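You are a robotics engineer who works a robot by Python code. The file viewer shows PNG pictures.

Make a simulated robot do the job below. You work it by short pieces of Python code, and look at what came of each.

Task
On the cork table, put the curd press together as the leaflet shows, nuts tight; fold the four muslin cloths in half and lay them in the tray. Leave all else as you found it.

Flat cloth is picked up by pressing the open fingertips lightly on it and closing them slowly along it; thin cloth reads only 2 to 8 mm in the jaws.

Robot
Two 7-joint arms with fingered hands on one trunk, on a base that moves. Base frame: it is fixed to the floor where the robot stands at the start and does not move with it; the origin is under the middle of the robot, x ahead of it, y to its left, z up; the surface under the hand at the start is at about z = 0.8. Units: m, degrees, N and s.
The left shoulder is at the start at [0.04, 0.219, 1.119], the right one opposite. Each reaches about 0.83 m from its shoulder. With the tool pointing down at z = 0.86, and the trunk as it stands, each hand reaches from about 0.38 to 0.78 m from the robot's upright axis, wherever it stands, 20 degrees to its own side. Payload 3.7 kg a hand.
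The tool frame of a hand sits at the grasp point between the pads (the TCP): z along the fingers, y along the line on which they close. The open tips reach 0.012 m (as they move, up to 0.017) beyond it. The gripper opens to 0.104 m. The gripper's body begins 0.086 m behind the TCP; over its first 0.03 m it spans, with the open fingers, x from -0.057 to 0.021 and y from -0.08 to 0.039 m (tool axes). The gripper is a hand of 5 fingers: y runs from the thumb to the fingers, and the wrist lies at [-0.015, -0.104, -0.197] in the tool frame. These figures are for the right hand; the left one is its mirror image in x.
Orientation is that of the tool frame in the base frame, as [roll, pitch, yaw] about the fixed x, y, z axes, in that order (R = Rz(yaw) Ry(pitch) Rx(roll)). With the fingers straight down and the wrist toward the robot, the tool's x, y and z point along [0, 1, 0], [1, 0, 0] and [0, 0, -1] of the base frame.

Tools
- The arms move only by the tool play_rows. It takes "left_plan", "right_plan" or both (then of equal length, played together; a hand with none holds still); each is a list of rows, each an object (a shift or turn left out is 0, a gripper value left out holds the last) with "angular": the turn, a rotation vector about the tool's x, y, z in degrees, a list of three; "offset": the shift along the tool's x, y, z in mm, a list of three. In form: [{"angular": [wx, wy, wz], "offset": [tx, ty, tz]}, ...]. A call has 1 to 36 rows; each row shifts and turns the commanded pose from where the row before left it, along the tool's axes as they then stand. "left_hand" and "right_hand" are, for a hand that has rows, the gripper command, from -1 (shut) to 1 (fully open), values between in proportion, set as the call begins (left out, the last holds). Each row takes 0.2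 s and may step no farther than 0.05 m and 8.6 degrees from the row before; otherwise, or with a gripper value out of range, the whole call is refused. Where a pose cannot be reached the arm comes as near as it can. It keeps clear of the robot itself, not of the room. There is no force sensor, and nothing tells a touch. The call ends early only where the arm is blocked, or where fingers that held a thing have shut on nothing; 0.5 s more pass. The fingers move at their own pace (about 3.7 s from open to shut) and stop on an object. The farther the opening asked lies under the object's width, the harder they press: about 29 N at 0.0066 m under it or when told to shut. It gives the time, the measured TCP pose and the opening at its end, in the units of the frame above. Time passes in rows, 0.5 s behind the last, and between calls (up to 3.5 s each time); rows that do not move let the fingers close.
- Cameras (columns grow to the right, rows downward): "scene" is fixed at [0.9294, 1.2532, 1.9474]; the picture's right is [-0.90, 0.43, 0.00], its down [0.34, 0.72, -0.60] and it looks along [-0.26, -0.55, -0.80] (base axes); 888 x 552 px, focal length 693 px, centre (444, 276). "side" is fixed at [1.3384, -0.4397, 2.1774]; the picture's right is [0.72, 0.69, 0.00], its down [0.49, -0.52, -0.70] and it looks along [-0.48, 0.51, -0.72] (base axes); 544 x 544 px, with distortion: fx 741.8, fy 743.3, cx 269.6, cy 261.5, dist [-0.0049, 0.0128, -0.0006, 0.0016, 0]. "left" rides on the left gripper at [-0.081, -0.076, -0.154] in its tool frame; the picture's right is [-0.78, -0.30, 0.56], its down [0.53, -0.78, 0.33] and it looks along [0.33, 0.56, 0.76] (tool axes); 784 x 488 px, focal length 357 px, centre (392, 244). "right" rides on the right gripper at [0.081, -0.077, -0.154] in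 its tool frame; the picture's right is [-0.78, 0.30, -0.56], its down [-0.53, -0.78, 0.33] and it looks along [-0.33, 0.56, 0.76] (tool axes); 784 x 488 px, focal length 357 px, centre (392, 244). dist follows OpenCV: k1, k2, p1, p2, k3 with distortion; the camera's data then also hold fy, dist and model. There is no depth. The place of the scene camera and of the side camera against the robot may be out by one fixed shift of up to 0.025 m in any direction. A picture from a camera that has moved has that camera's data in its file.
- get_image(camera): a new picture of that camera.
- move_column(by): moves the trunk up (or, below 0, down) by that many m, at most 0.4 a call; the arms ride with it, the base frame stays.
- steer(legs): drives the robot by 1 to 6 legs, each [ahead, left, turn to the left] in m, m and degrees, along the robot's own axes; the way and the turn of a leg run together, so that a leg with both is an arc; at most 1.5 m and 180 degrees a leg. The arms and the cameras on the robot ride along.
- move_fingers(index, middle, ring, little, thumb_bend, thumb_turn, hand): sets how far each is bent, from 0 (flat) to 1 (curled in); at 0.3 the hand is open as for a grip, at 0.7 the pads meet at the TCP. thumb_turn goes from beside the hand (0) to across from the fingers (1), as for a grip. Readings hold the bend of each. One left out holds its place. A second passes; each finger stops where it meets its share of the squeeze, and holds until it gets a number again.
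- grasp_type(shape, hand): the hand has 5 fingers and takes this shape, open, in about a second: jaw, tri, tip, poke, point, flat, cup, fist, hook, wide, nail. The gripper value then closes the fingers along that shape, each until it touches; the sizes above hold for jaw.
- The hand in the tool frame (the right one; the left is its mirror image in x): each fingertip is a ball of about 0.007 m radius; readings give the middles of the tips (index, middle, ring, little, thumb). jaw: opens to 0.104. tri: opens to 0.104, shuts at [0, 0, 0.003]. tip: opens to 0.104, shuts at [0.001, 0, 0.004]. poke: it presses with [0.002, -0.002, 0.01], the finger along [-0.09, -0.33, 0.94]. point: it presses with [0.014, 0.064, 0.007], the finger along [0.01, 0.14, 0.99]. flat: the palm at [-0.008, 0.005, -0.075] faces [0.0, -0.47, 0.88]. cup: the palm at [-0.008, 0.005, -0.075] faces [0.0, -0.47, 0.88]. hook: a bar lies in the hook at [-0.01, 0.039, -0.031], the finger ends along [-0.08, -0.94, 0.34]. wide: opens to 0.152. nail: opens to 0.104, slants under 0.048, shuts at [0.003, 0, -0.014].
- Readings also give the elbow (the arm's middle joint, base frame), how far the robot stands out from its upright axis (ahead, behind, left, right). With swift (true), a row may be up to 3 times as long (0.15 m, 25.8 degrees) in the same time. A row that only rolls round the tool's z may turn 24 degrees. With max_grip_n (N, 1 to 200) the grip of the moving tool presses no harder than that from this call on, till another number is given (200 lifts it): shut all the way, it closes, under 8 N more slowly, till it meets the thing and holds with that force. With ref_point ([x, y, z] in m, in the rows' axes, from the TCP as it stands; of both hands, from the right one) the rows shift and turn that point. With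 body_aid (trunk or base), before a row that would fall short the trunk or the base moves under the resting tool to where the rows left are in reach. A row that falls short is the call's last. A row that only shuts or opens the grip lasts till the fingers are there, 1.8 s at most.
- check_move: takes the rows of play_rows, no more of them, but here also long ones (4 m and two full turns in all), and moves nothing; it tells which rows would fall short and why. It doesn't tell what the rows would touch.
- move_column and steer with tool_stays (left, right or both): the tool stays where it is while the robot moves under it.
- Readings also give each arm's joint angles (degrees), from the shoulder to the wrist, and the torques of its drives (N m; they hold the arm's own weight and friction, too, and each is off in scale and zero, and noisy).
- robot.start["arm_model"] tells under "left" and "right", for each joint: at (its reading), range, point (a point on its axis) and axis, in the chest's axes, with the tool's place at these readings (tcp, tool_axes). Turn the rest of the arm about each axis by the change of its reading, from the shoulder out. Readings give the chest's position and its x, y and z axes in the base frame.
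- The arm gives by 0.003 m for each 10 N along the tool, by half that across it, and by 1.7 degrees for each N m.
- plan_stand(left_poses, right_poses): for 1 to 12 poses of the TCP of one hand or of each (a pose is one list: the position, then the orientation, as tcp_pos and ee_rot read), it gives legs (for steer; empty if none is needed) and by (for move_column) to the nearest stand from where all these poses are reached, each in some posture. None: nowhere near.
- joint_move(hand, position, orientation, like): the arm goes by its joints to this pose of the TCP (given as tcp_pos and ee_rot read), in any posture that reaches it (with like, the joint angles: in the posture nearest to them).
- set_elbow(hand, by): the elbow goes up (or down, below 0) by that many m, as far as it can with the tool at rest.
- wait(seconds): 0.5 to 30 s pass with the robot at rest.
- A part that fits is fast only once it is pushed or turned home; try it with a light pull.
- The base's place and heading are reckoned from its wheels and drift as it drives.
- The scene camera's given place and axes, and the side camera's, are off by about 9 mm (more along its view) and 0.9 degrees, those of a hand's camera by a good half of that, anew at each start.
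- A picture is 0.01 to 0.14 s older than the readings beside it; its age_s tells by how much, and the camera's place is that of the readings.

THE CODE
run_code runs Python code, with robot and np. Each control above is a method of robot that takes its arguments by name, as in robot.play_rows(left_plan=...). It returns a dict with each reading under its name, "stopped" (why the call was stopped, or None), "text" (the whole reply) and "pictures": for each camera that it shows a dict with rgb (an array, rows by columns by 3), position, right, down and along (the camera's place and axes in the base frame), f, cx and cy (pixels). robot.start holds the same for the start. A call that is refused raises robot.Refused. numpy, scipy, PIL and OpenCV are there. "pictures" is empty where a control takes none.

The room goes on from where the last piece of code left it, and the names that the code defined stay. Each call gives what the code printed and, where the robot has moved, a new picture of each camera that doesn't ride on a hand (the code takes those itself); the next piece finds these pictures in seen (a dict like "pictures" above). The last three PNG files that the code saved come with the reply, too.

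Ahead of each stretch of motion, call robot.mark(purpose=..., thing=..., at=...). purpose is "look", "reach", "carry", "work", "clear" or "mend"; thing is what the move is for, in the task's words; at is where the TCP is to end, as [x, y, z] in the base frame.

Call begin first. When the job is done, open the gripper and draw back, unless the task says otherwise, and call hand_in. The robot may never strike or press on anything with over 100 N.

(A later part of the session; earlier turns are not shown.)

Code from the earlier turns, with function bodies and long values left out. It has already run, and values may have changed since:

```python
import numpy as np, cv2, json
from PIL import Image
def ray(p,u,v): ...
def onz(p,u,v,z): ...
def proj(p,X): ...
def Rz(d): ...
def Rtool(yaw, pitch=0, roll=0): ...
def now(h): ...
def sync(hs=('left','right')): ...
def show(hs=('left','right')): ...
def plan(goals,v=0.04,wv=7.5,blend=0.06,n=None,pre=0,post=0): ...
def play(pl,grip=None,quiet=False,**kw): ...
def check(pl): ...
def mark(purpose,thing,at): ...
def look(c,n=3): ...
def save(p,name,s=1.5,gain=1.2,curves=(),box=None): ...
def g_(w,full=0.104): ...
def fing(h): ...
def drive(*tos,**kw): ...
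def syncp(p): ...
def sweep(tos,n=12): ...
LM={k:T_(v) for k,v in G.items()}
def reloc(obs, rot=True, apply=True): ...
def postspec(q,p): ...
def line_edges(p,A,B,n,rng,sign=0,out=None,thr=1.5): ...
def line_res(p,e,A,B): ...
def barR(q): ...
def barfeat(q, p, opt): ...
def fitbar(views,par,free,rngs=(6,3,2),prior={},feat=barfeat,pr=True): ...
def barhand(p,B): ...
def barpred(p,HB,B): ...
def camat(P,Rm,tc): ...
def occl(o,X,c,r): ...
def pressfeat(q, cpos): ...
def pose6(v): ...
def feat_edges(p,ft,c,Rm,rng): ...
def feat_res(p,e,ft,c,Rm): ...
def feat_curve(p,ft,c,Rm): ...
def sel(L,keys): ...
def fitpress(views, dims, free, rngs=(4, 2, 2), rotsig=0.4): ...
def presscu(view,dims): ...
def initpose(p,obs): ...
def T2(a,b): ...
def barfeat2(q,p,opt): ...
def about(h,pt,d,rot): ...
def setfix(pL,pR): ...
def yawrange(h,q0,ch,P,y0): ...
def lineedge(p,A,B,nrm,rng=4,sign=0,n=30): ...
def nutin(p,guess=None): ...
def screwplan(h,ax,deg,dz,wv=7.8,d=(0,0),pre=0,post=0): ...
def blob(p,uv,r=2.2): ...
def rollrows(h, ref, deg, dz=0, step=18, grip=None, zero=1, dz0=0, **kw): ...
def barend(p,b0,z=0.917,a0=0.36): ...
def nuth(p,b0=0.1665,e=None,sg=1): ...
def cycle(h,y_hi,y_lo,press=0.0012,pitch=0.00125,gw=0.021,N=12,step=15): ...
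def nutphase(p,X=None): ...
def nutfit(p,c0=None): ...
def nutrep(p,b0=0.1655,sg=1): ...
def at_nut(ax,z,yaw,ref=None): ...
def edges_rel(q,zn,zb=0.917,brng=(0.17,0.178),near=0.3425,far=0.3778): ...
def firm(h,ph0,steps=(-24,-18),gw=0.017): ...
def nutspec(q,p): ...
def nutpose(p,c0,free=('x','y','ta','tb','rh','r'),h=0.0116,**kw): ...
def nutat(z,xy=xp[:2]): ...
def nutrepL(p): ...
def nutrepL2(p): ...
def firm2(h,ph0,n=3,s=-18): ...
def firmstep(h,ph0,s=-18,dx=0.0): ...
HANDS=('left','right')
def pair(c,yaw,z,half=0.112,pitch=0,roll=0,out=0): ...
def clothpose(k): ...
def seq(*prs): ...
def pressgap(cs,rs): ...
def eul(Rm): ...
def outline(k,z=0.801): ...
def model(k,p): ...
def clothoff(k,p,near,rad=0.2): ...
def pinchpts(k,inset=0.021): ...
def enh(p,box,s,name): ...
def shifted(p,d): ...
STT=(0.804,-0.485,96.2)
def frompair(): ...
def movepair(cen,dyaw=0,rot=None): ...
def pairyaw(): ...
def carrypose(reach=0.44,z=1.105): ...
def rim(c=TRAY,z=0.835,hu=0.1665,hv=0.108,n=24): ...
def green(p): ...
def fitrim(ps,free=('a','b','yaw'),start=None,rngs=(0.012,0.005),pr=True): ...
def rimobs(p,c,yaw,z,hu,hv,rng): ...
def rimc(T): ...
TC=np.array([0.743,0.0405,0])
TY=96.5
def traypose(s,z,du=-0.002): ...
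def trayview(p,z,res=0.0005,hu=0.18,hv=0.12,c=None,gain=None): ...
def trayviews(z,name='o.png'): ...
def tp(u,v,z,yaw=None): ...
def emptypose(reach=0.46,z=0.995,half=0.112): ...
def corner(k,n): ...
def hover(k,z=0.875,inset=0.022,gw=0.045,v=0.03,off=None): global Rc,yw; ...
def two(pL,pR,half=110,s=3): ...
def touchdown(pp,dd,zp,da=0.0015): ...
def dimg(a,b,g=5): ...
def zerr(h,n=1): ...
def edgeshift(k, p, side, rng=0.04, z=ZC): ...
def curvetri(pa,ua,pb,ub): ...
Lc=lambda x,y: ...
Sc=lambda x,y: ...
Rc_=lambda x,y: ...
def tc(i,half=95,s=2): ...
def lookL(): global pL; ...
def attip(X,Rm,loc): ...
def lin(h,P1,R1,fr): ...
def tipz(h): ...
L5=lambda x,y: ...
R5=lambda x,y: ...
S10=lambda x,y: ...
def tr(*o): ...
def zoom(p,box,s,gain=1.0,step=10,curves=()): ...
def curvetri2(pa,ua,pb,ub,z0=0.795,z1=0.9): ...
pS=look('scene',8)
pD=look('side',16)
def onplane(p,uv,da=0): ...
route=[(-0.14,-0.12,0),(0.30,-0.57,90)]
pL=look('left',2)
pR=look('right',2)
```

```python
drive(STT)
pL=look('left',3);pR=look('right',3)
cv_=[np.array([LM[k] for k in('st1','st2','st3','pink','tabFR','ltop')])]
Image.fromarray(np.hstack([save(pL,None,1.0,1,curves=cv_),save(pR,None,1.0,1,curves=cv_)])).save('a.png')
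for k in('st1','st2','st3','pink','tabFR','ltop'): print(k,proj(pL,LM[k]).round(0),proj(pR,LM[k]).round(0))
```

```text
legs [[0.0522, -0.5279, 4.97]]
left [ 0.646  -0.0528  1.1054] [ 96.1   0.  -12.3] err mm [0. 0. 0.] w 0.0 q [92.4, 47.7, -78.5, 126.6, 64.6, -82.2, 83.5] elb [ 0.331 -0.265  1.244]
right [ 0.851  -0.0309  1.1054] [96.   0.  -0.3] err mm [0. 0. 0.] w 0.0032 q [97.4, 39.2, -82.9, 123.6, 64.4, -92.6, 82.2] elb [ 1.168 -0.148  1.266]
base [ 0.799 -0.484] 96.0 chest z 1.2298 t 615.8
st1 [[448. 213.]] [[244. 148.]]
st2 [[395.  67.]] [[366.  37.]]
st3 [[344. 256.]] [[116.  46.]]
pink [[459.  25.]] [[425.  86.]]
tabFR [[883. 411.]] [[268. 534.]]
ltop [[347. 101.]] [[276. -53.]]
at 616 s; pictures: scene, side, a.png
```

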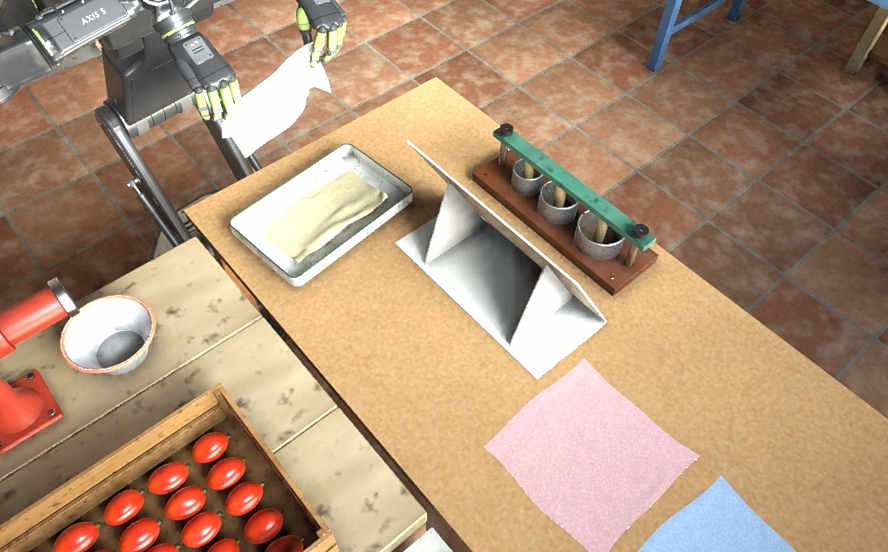

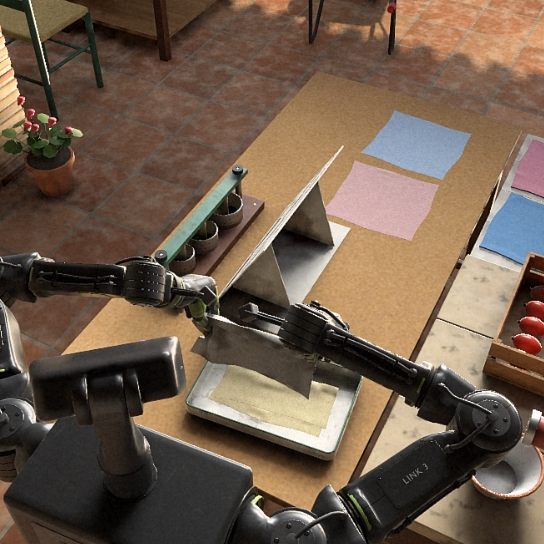

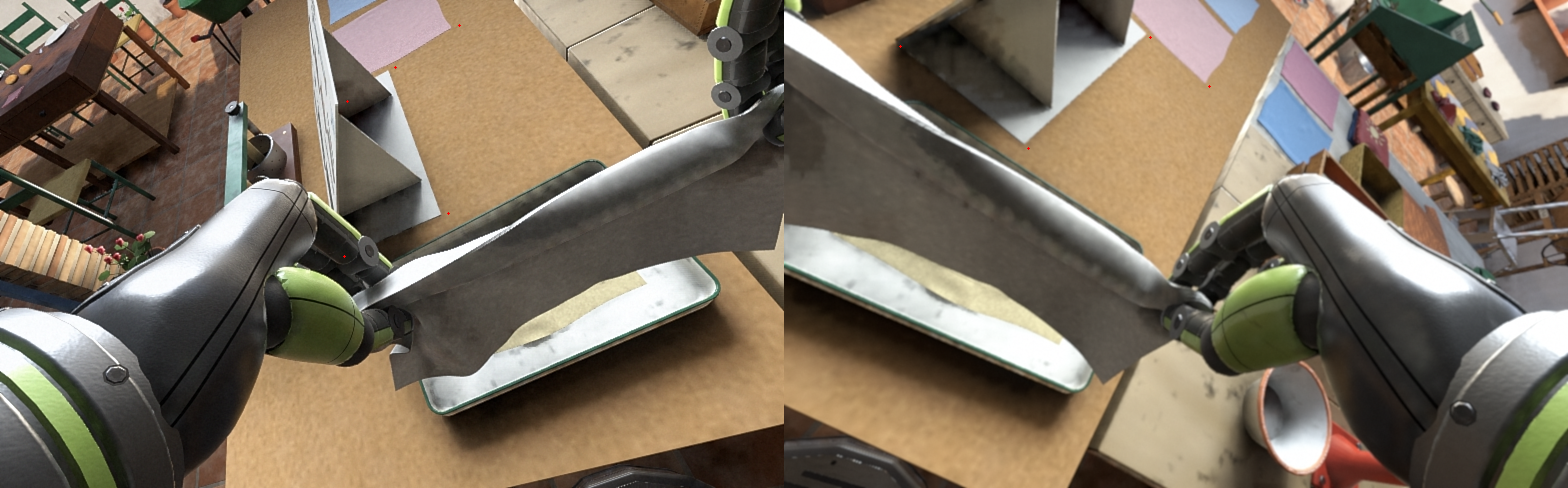

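```python
pL=look('left',4);pR=look('right',4);pS=look('scene',10);pD=look('side',10)
reloc([(pL,LM['st1'],(440.5,214.5)),(pL,LM['st2'],(388,71)),(pL,LM['pink'],(451,28)),(pR,LM['st1'],(239,143)),(pR,LM['st2'],(362,34)),(pR,LM['pink'],(421,83))])
sync();syncp(pR);syncp(pL); show()
a1=fitrim([pR]);a2=fitrim([pL]); print(TC,TY)
Image.fromarray(np.hstack([zoom(pS,(200,20,350,170),5,0.35),zoom(pD,(175,280,325,430),5,1.4)])).save('b.png')
Image.fromarray(np.hstack([save(pL,None,1.0,1.2),save(pR,None,1.0,1.2)])).save('a.png')
```

```text
reloc [11.25  0.34 -0.51] res px [ 1.3  0.5  1.3 -1.3  1.6 -0.5 -0.4 -0.5 -0.4 -2.6 -0.2 -2.1]
left [ 0.6541 -0.0538  1.1054] [ 95.6   0.  -12.3] err mm [-1.4  0.9  0.3] w 0.0 q [92.4, 47.7, -78.5, 126.6, 64.6, -82.2, 83.5] elb [ 0.338 -0.263  1.244]
right [ 0.8592 -0.0337  1.1054] [95.5 -0.  -0.3] err mm [-1.5 -0.9  0.1] w 0.0032 q [97.4, 39.2, -82.9, 123.6, 64.4, -92.6, 82.2] elb [ 1.176 -0.154  1.266]
base [ 0.803 -0.486] 95.5 chest z 1.2298 t 615.8
['right'] {'a': 0.7456, 'b': 0.0413, 'yaw': 96.323} n 76 inl 54 ends 1
['left'] {'a': 0.7453, 'b': 0.0428, 'yaw': 96.6042} n 103 inl 99 ends 8
[0.743  0.0405 0.    ] 96.5
at 616 s; pictures: b.png, a.png
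```

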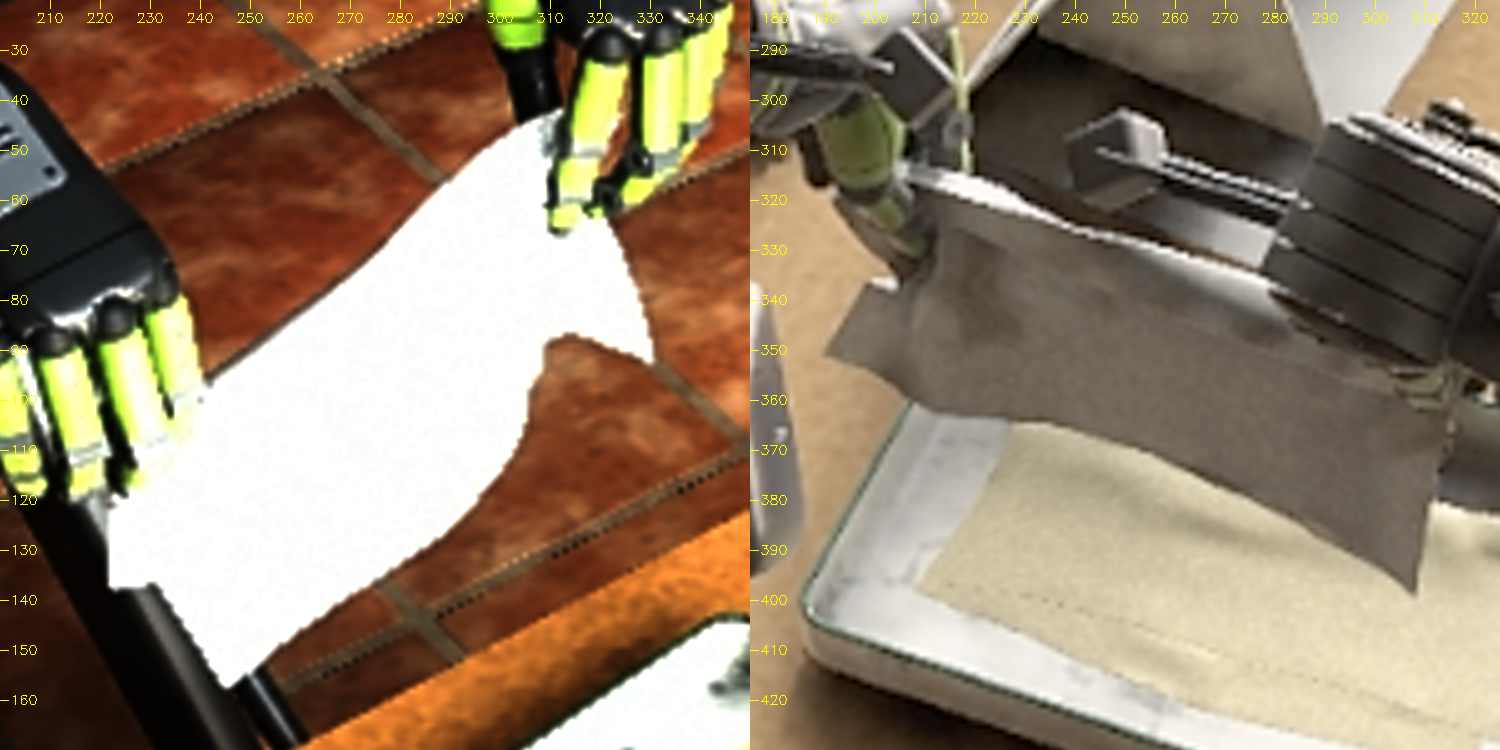

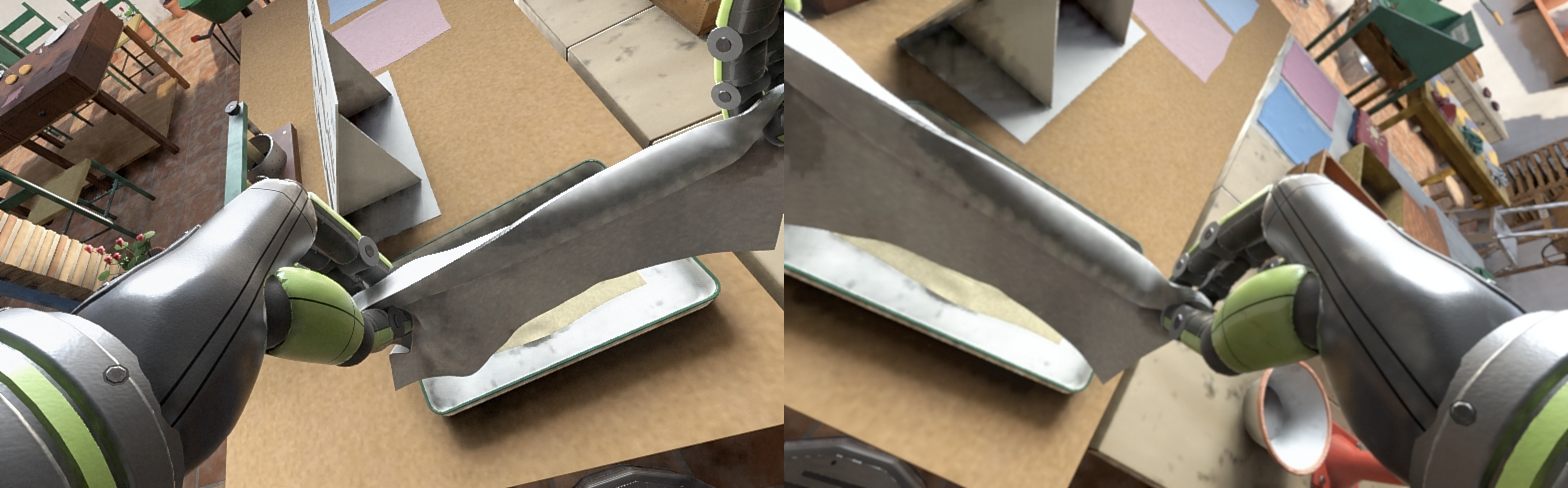

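```python
TC=np.array([0.7455,0.042,0.0]);TY=96.4;V=Rz(TY)@[1,0,0];U=-Rz(TY)@[0,1,0]
def uvz(X): X=np.array(X)-TC; return np.round([X@U,X@V,X[2]],3)
print('hands',uvz(now('left')[0]),uvz(now('right')[0]))
for nm,o in dict(NR=[(pD,(308,399)),(pR,(319,384))],NR2=[(pL,(776,250)),(pS,(222,137))],N=[(pD,(190,351)),(pL,(394,389))],Nb=[(pD,(209,361)),(pL,(470,374))]).items():
    X,e=tr(*o); print(nm,uvz(X),e)
def hem(pa,ua,pb,ub,z0=0.95,z1=1.1):
    ub=np.array(ub,float); t=np.r_[0,np.cumsum(np.linalg.norm(np.diff(ub,axis=0),axis=1))]; s=np.linspace(0,t[-1],1500); cb=np.c_[np.interp(s,t,ub[:,0]),np.interp(s,t,ub[:,1])]
    for u,v in ua:
        zs=np.arange(z0,z1,0.001); X=np.array([onz(pa,u,v,z) for z in zs]); q=proj(pb,X); d=np.linalg.norm(q[:,None]-cb[None],axis=2).min(1); i=d.argmin(); print(' ',uvz(X[i]),round(float(d[i]),1))
print('near hem'); hem(pL,[(520,328),(570,295),(640,270),(700,253)],pD,[(190,351),(209,361),(225,364),(240,365),(260,373),(280,382),(308,399)])
for dv in (-0.01,0,0.01):
    print('far',dv,[onplane(pS,uv,dv) for uv in [(245,157),(270,139),(290,127),(304,110),(310,88),(331,92)]])
```

```text
hands [-0.102 -0.085  1.105] [ 0.105 -0.088  1.105]
NR [ 0.113 -0.123  1.02 ] [0.0, 0.0]
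NR2 [ 0.113 -0.123  1.021] [0.001, 0.001]
N [-0.138 -0.107  1.026] [0.0007, 0.0007]
Nb [-0.085 -0.122  1.039] [0.003, 0.003]
near hem
  [-0.04  -0.104  1.026] 0.1
  [ 0.003 -0.093  1.008] 0.0
  [ 0.054 -0.095  1.   ] 0.0
  [ 0.099 -0.097  0.983] 0.0
far -0.01 [(0.012, -0.13), (0.074, -0.123), (0.125, -0.124), (0.165, -0.104), (0.188, -0.062), (0.237, -0.099)]
far 0 [(0.007, -0.12), (0.069, -0.113), (0.119, -0.114), (0.158, -0.094), (0.181, -0.052), (0.23, -0.09)]
far 0.01 [(0.002, -0.11), (0.063, -0.103), (0.113, -0.104), (0.152, -0.084), (0.175, -0.043), (0.223, -0.08)]
at 616 s; pictures: none, as the robot has not moved
```

```python
def lay(v,z,half=0.1035,du=0.003,rl=-6,rr=0,pitch=0):
    return {'left':(TC+U*(du-half)+V*v+[0,0,z],Rtool(TY,pitch,rl)),'right':(TC+U*(du+half)+V*v+[0,0,z],Rtool(TY,pitch,rr))}
mark('carry','white muslin cloth',lay(0.04,0.832)['right'][0])
pl1=plan(seq(lay(-0.064,0.99),lay(-0.059,0.925)),v=0.018,post=1); print(len(pl1['left']),check(pl1)[:40])
play(pl1,max_grip_n=14)
def lookT(z=0.81):
    global pL,pR,pS,pD
    pL=look('left',3);pR=look('right',3);pS=look('scene',6);pD=look('side',6)
    Image.fromarray(np.hstack([zoom(pS,(220,110,420,300),4,0.4,20),zoom(pD,(175,290,375,480),4,1.4,20)])).save('b.png')
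    Image.fromarray(np.hstack([save(pL,None,1.0,1.2),save(pR,None,1.0,1.2)])).save('a.png')
lookT()
```

```text
14 every row is in reach
left fingertips at
left [ 0.6515 -0.026   0.9252] [96.3  0.1 -5.8] err mm [-0.7  1.8  0.2] w 0.0 q [73.4, 42.1, -92.5, 117.4, 35.8, -72.8, 87.2] elb [ 0.36  -0.249  1.16 ]
right [ 0.8573 -0.0049  0.9252] [96.2  0.2  0. ] err mm [-0.6 -0.2  0.2] w 0.0032 q [77.5, 37.8, -96.8, 115.8, 36.9, -76.5, 86.5] elb [ 1.17  -0.154  1.172]
base [ 0.803 -0.486] 95.5 chest z 1.2308 t 619.9
at 620 s; pictures: scene, side, b.png, a.png
```

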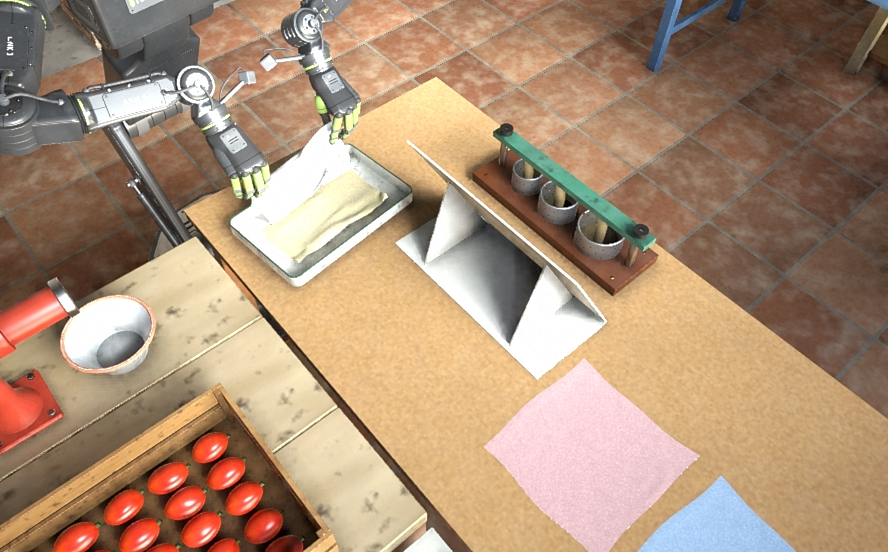

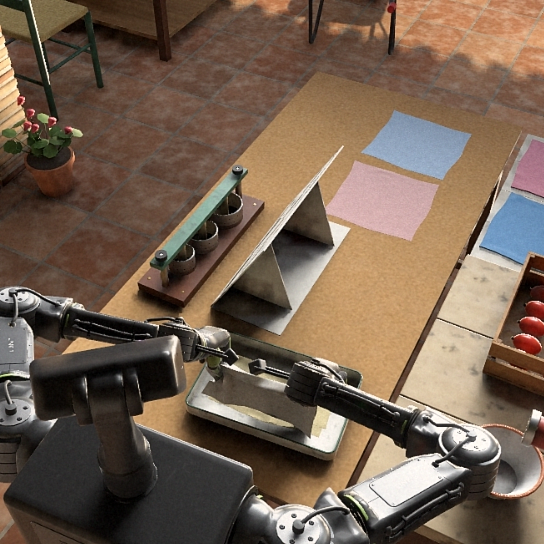

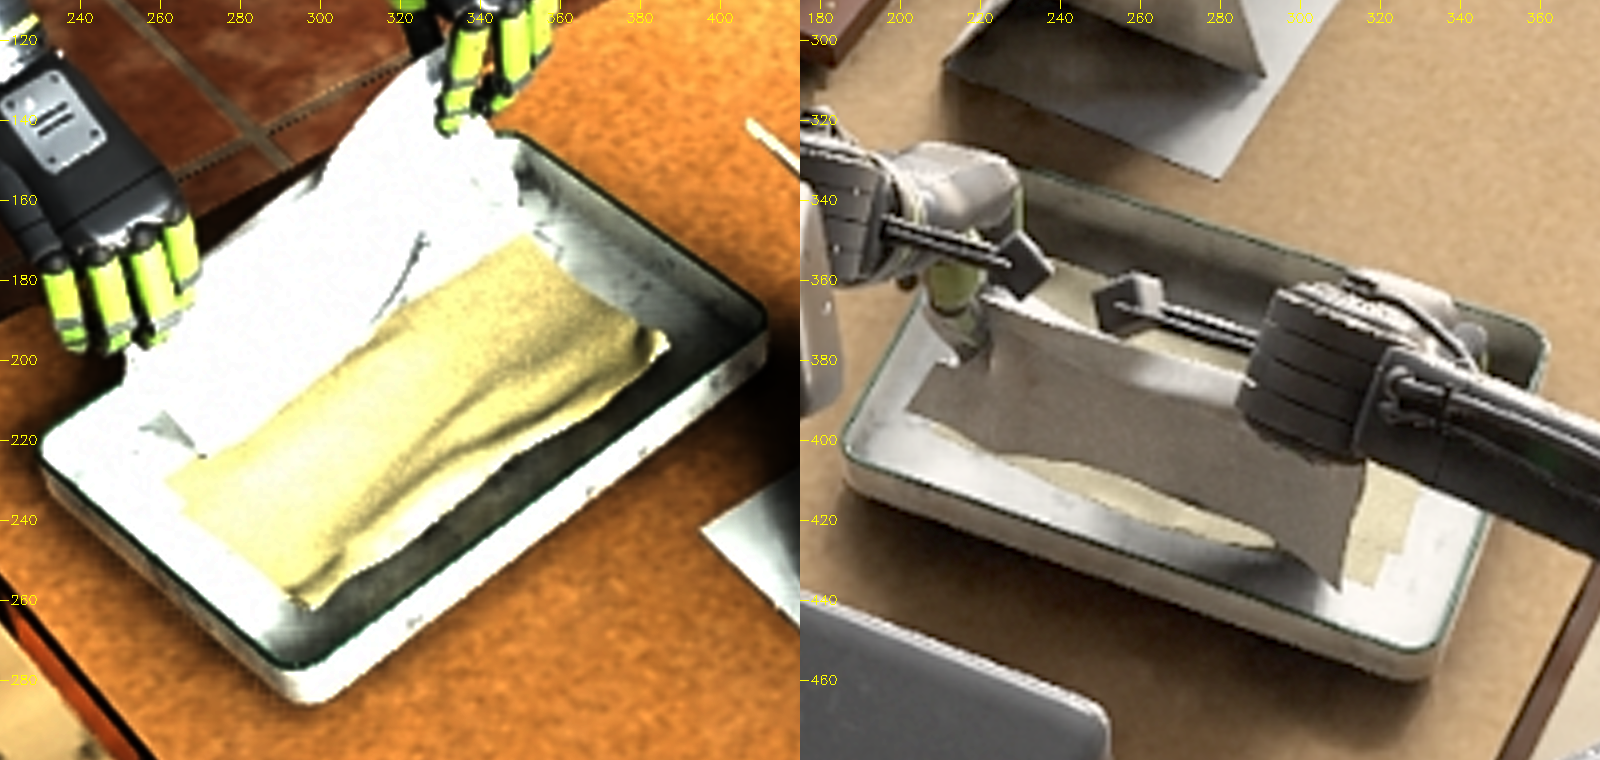

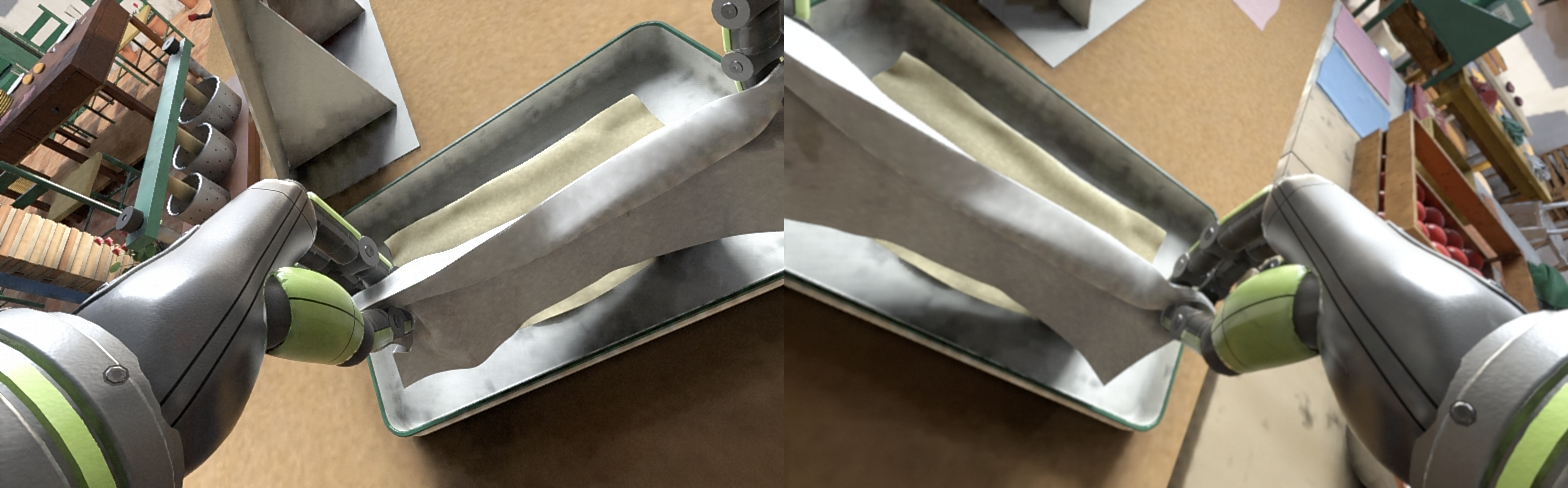

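```python
print([uvz(onz(pS,*uv,0.808)) for uv in [(272,224),(290,209),(313,191)]])
play(plan(seq(lay(-0.048,0.917),lay(-0.030,0.890)),v=0.009,blend=0.01),max_grip_n=14)
lookT()
```

```text
[array([ 0.097, -0.056,  0.808]), array([ 0.043, -0.062,  0.808]), array([-0.026, -0.067,  0.808])]
left [0.6479 0.0024 0.8901] [96.3  0.1 -5.7] err mm [-1.1  1.4  0.1] w 0.0 q [71.3, 39.4, -94.5, 108.4, 33.7, -66.2, 85.5] elb [ 0.372 -0.243  1.147]
right [0.8532 0.0239 0.8906] [96.2  0.2  0. ] err mm [-1.5 -0.2  0.6] w 0.0032 q [74.2, 35.1, -97.5, 106.7, 34.4, -70.7, 84.1] elb [ 1.158 -0.152  1.155]
base [ 0.803 -0.486] 95.5 chest z 1.2308 t 622.3
at 623 s; pictures: scene, side, b.png, a.png
```

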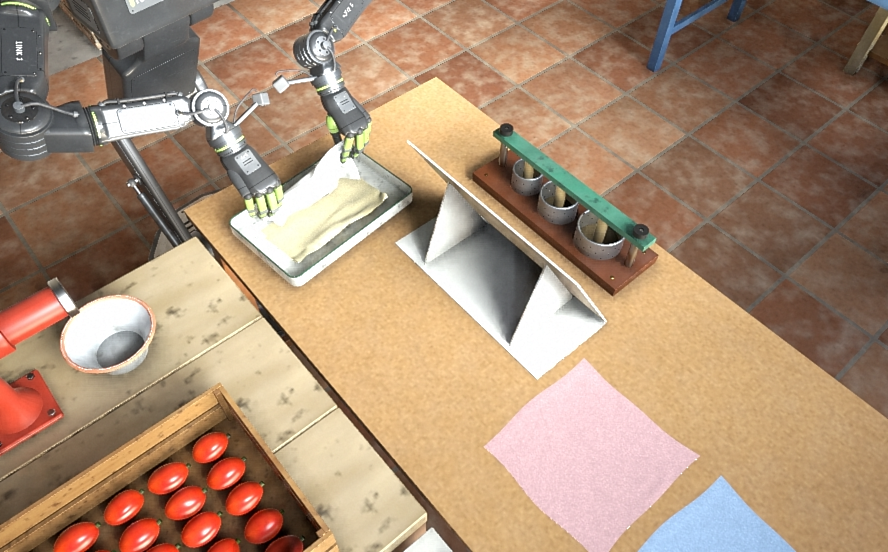

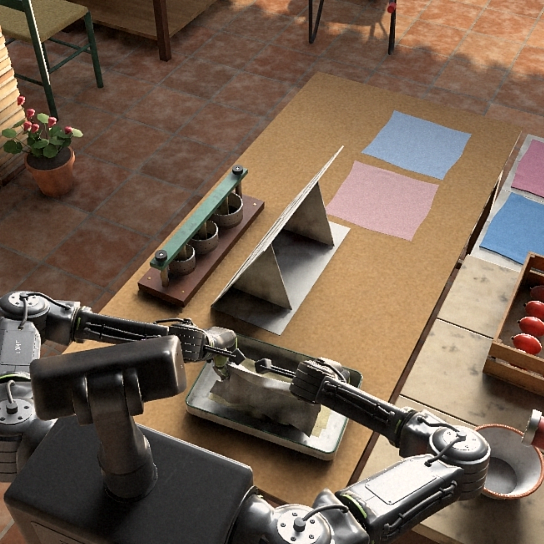

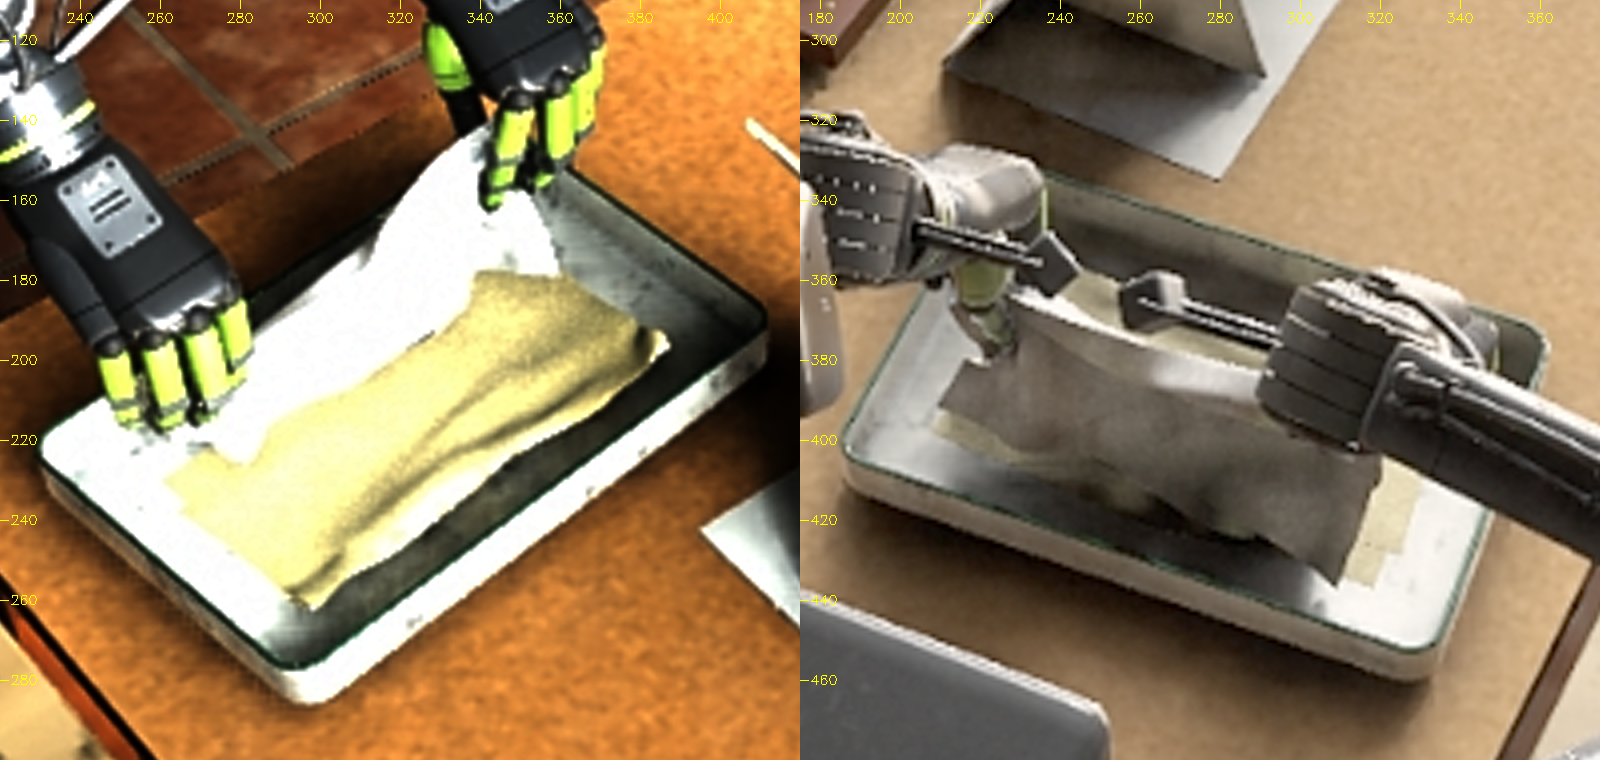

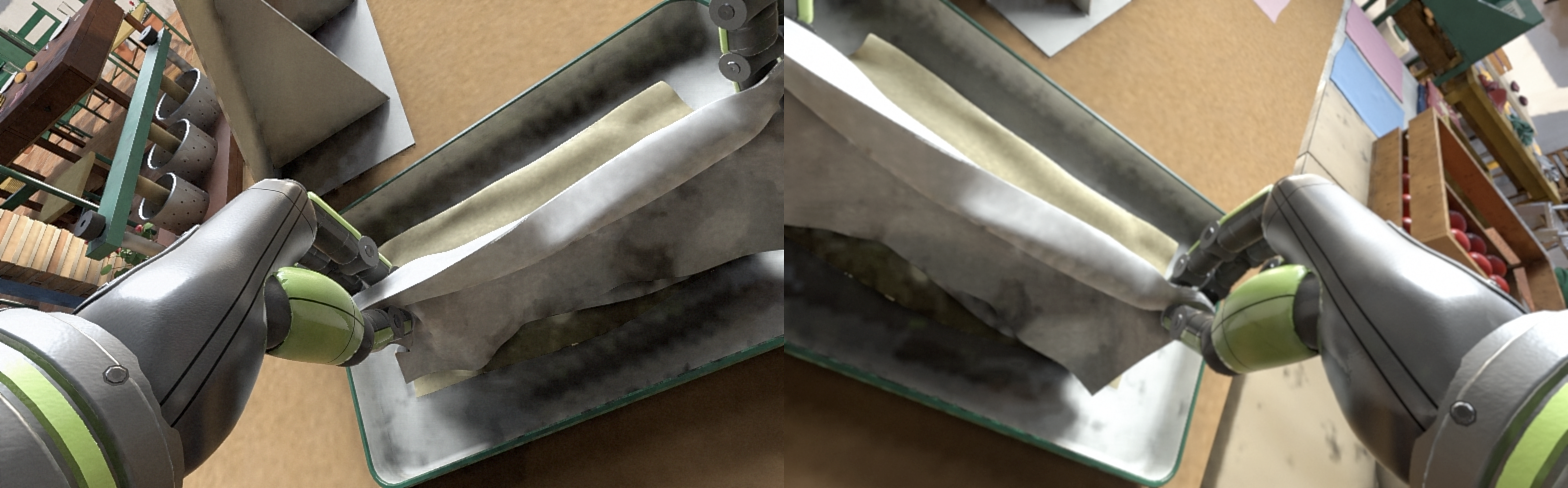

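```python
pl1=plan(seq(lay(-0.005,0.862,pitch=-3),lay(0.02,0.843,pitch=-7),lay(0.036,0.831,pitch=-10)),v=0.011,wv=2.5,blend=0.015); print(check(pl1)[:30])
play(pl1,max_grip_n=14)
lookT()
```

```text
every row is in reach
left fin
left [0.6404 0.068  0.8311] [96.4 -9.9 -5.9] err mm [-1.2  1.5  0.1] w 0.0 q [70.4, 28.6, -94.7, 78.7, 51.9, -54.7, 67.0] elb [ 0.421 -0.211  1.133]
right [0.8458 0.0889 0.8316] [ 96.5 -10.    0.3] err mm [-1.6 -0.7  0.6] w 0.0032 q [72.4, 24.4, -97.2, 76.6, 51.5, -58.2, 65.2] elb [ 1.102 -0.135  1.139]
base [ 0.803 -0.486] 95.5 chest z 1.2307 t 625.4
at 626 s; pictures: scene, side, b.png, a.png
```

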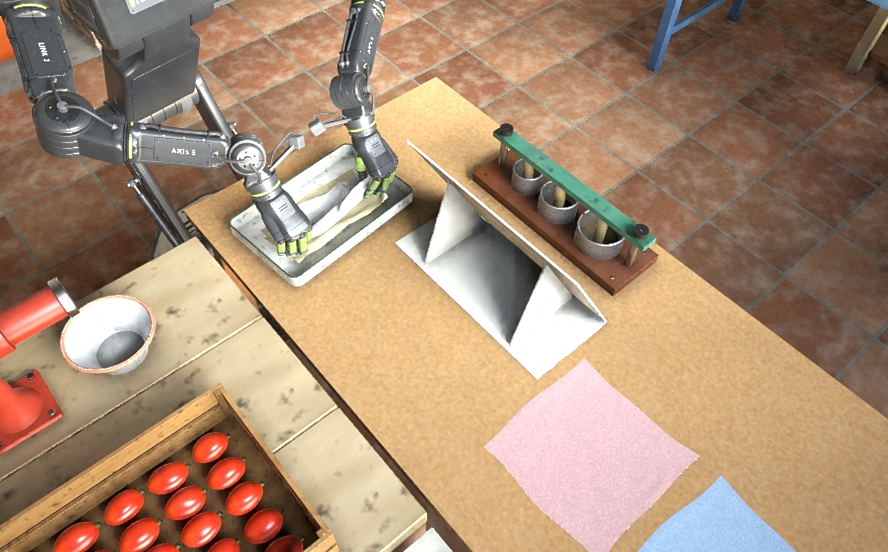

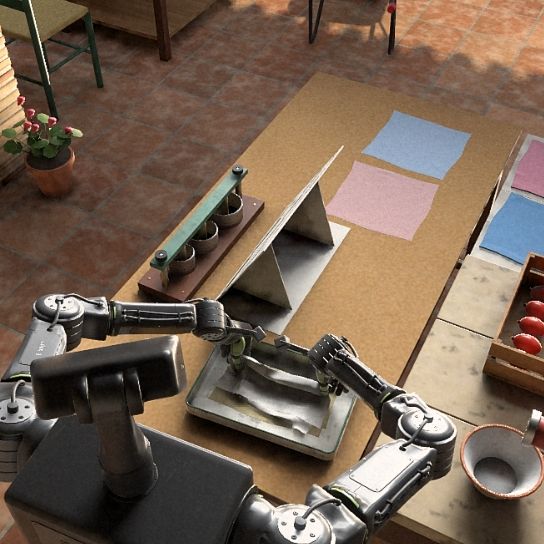

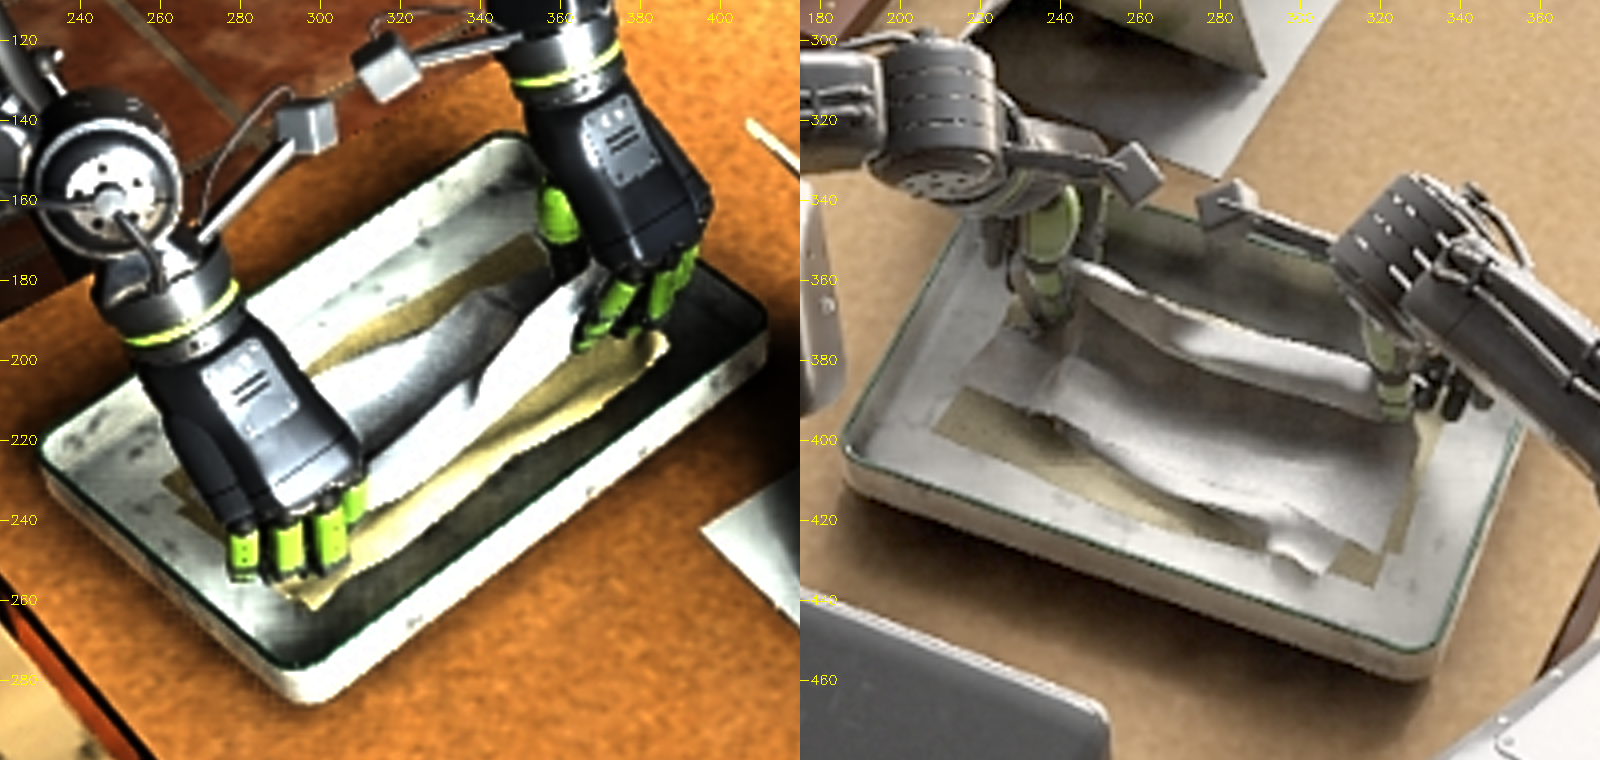

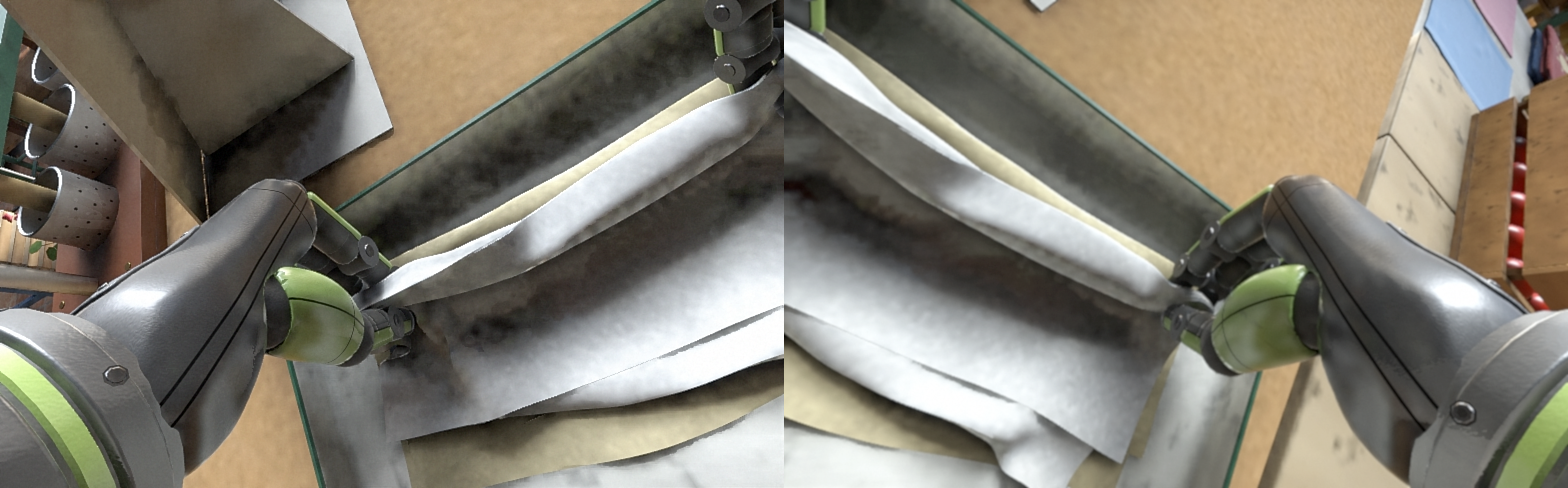

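```python
mark('clear','white muslin cloth',lay(0.02,0.96)['right'][0])
pl1=plan(seq(lay(0.052,0.836,pitch=-10),lay(0.062,0.866,pitch=-8),lay(0.02,0.96,half=0.112,rl=0)),v=0.014,blend=0.012,pre=3); print(len(pl1['left']),check(pl1)[:30])
play(pl1,grip={h:g_(0.03) for h in HANDS},max_grip_n=14)
pL=look('left',4);pR=look('right',4);pS=look('scene',6);pD=look('side',6)
trayviews(0.812)
Image.fromarray(np.hstack([save(pL,None,1.0,1.0),save(pR,None,1.0,1.0)])).save('a.png')
```

```text
16 every row is in reach
left fin
left [0.6346 0.051  0.9599] [96.7 -0.2  0.2] err mm [-0.4  1.3 -0.1] w 0.0317 q [82.9, 35.2, -93.8, 100.9, 46.8, -71.5, 75.6] elb [ 0.389 -0.216  1.196]
right [0.8566 0.0735 0.9605] [96.2 -0.1  0.2] err mm [-0.9 -1.2  0.5] w 0.0295 q [83.1, 34.5, -93.9, 100.3, 47.3, -69.9, 74.1] elb [ 1.153 -0.142  1.196]
base [ 0.803 -0.486] 95.5 chest z 1.2296 t 629.9
at 630 s; pictures: scene, side, o.png, a.png
```

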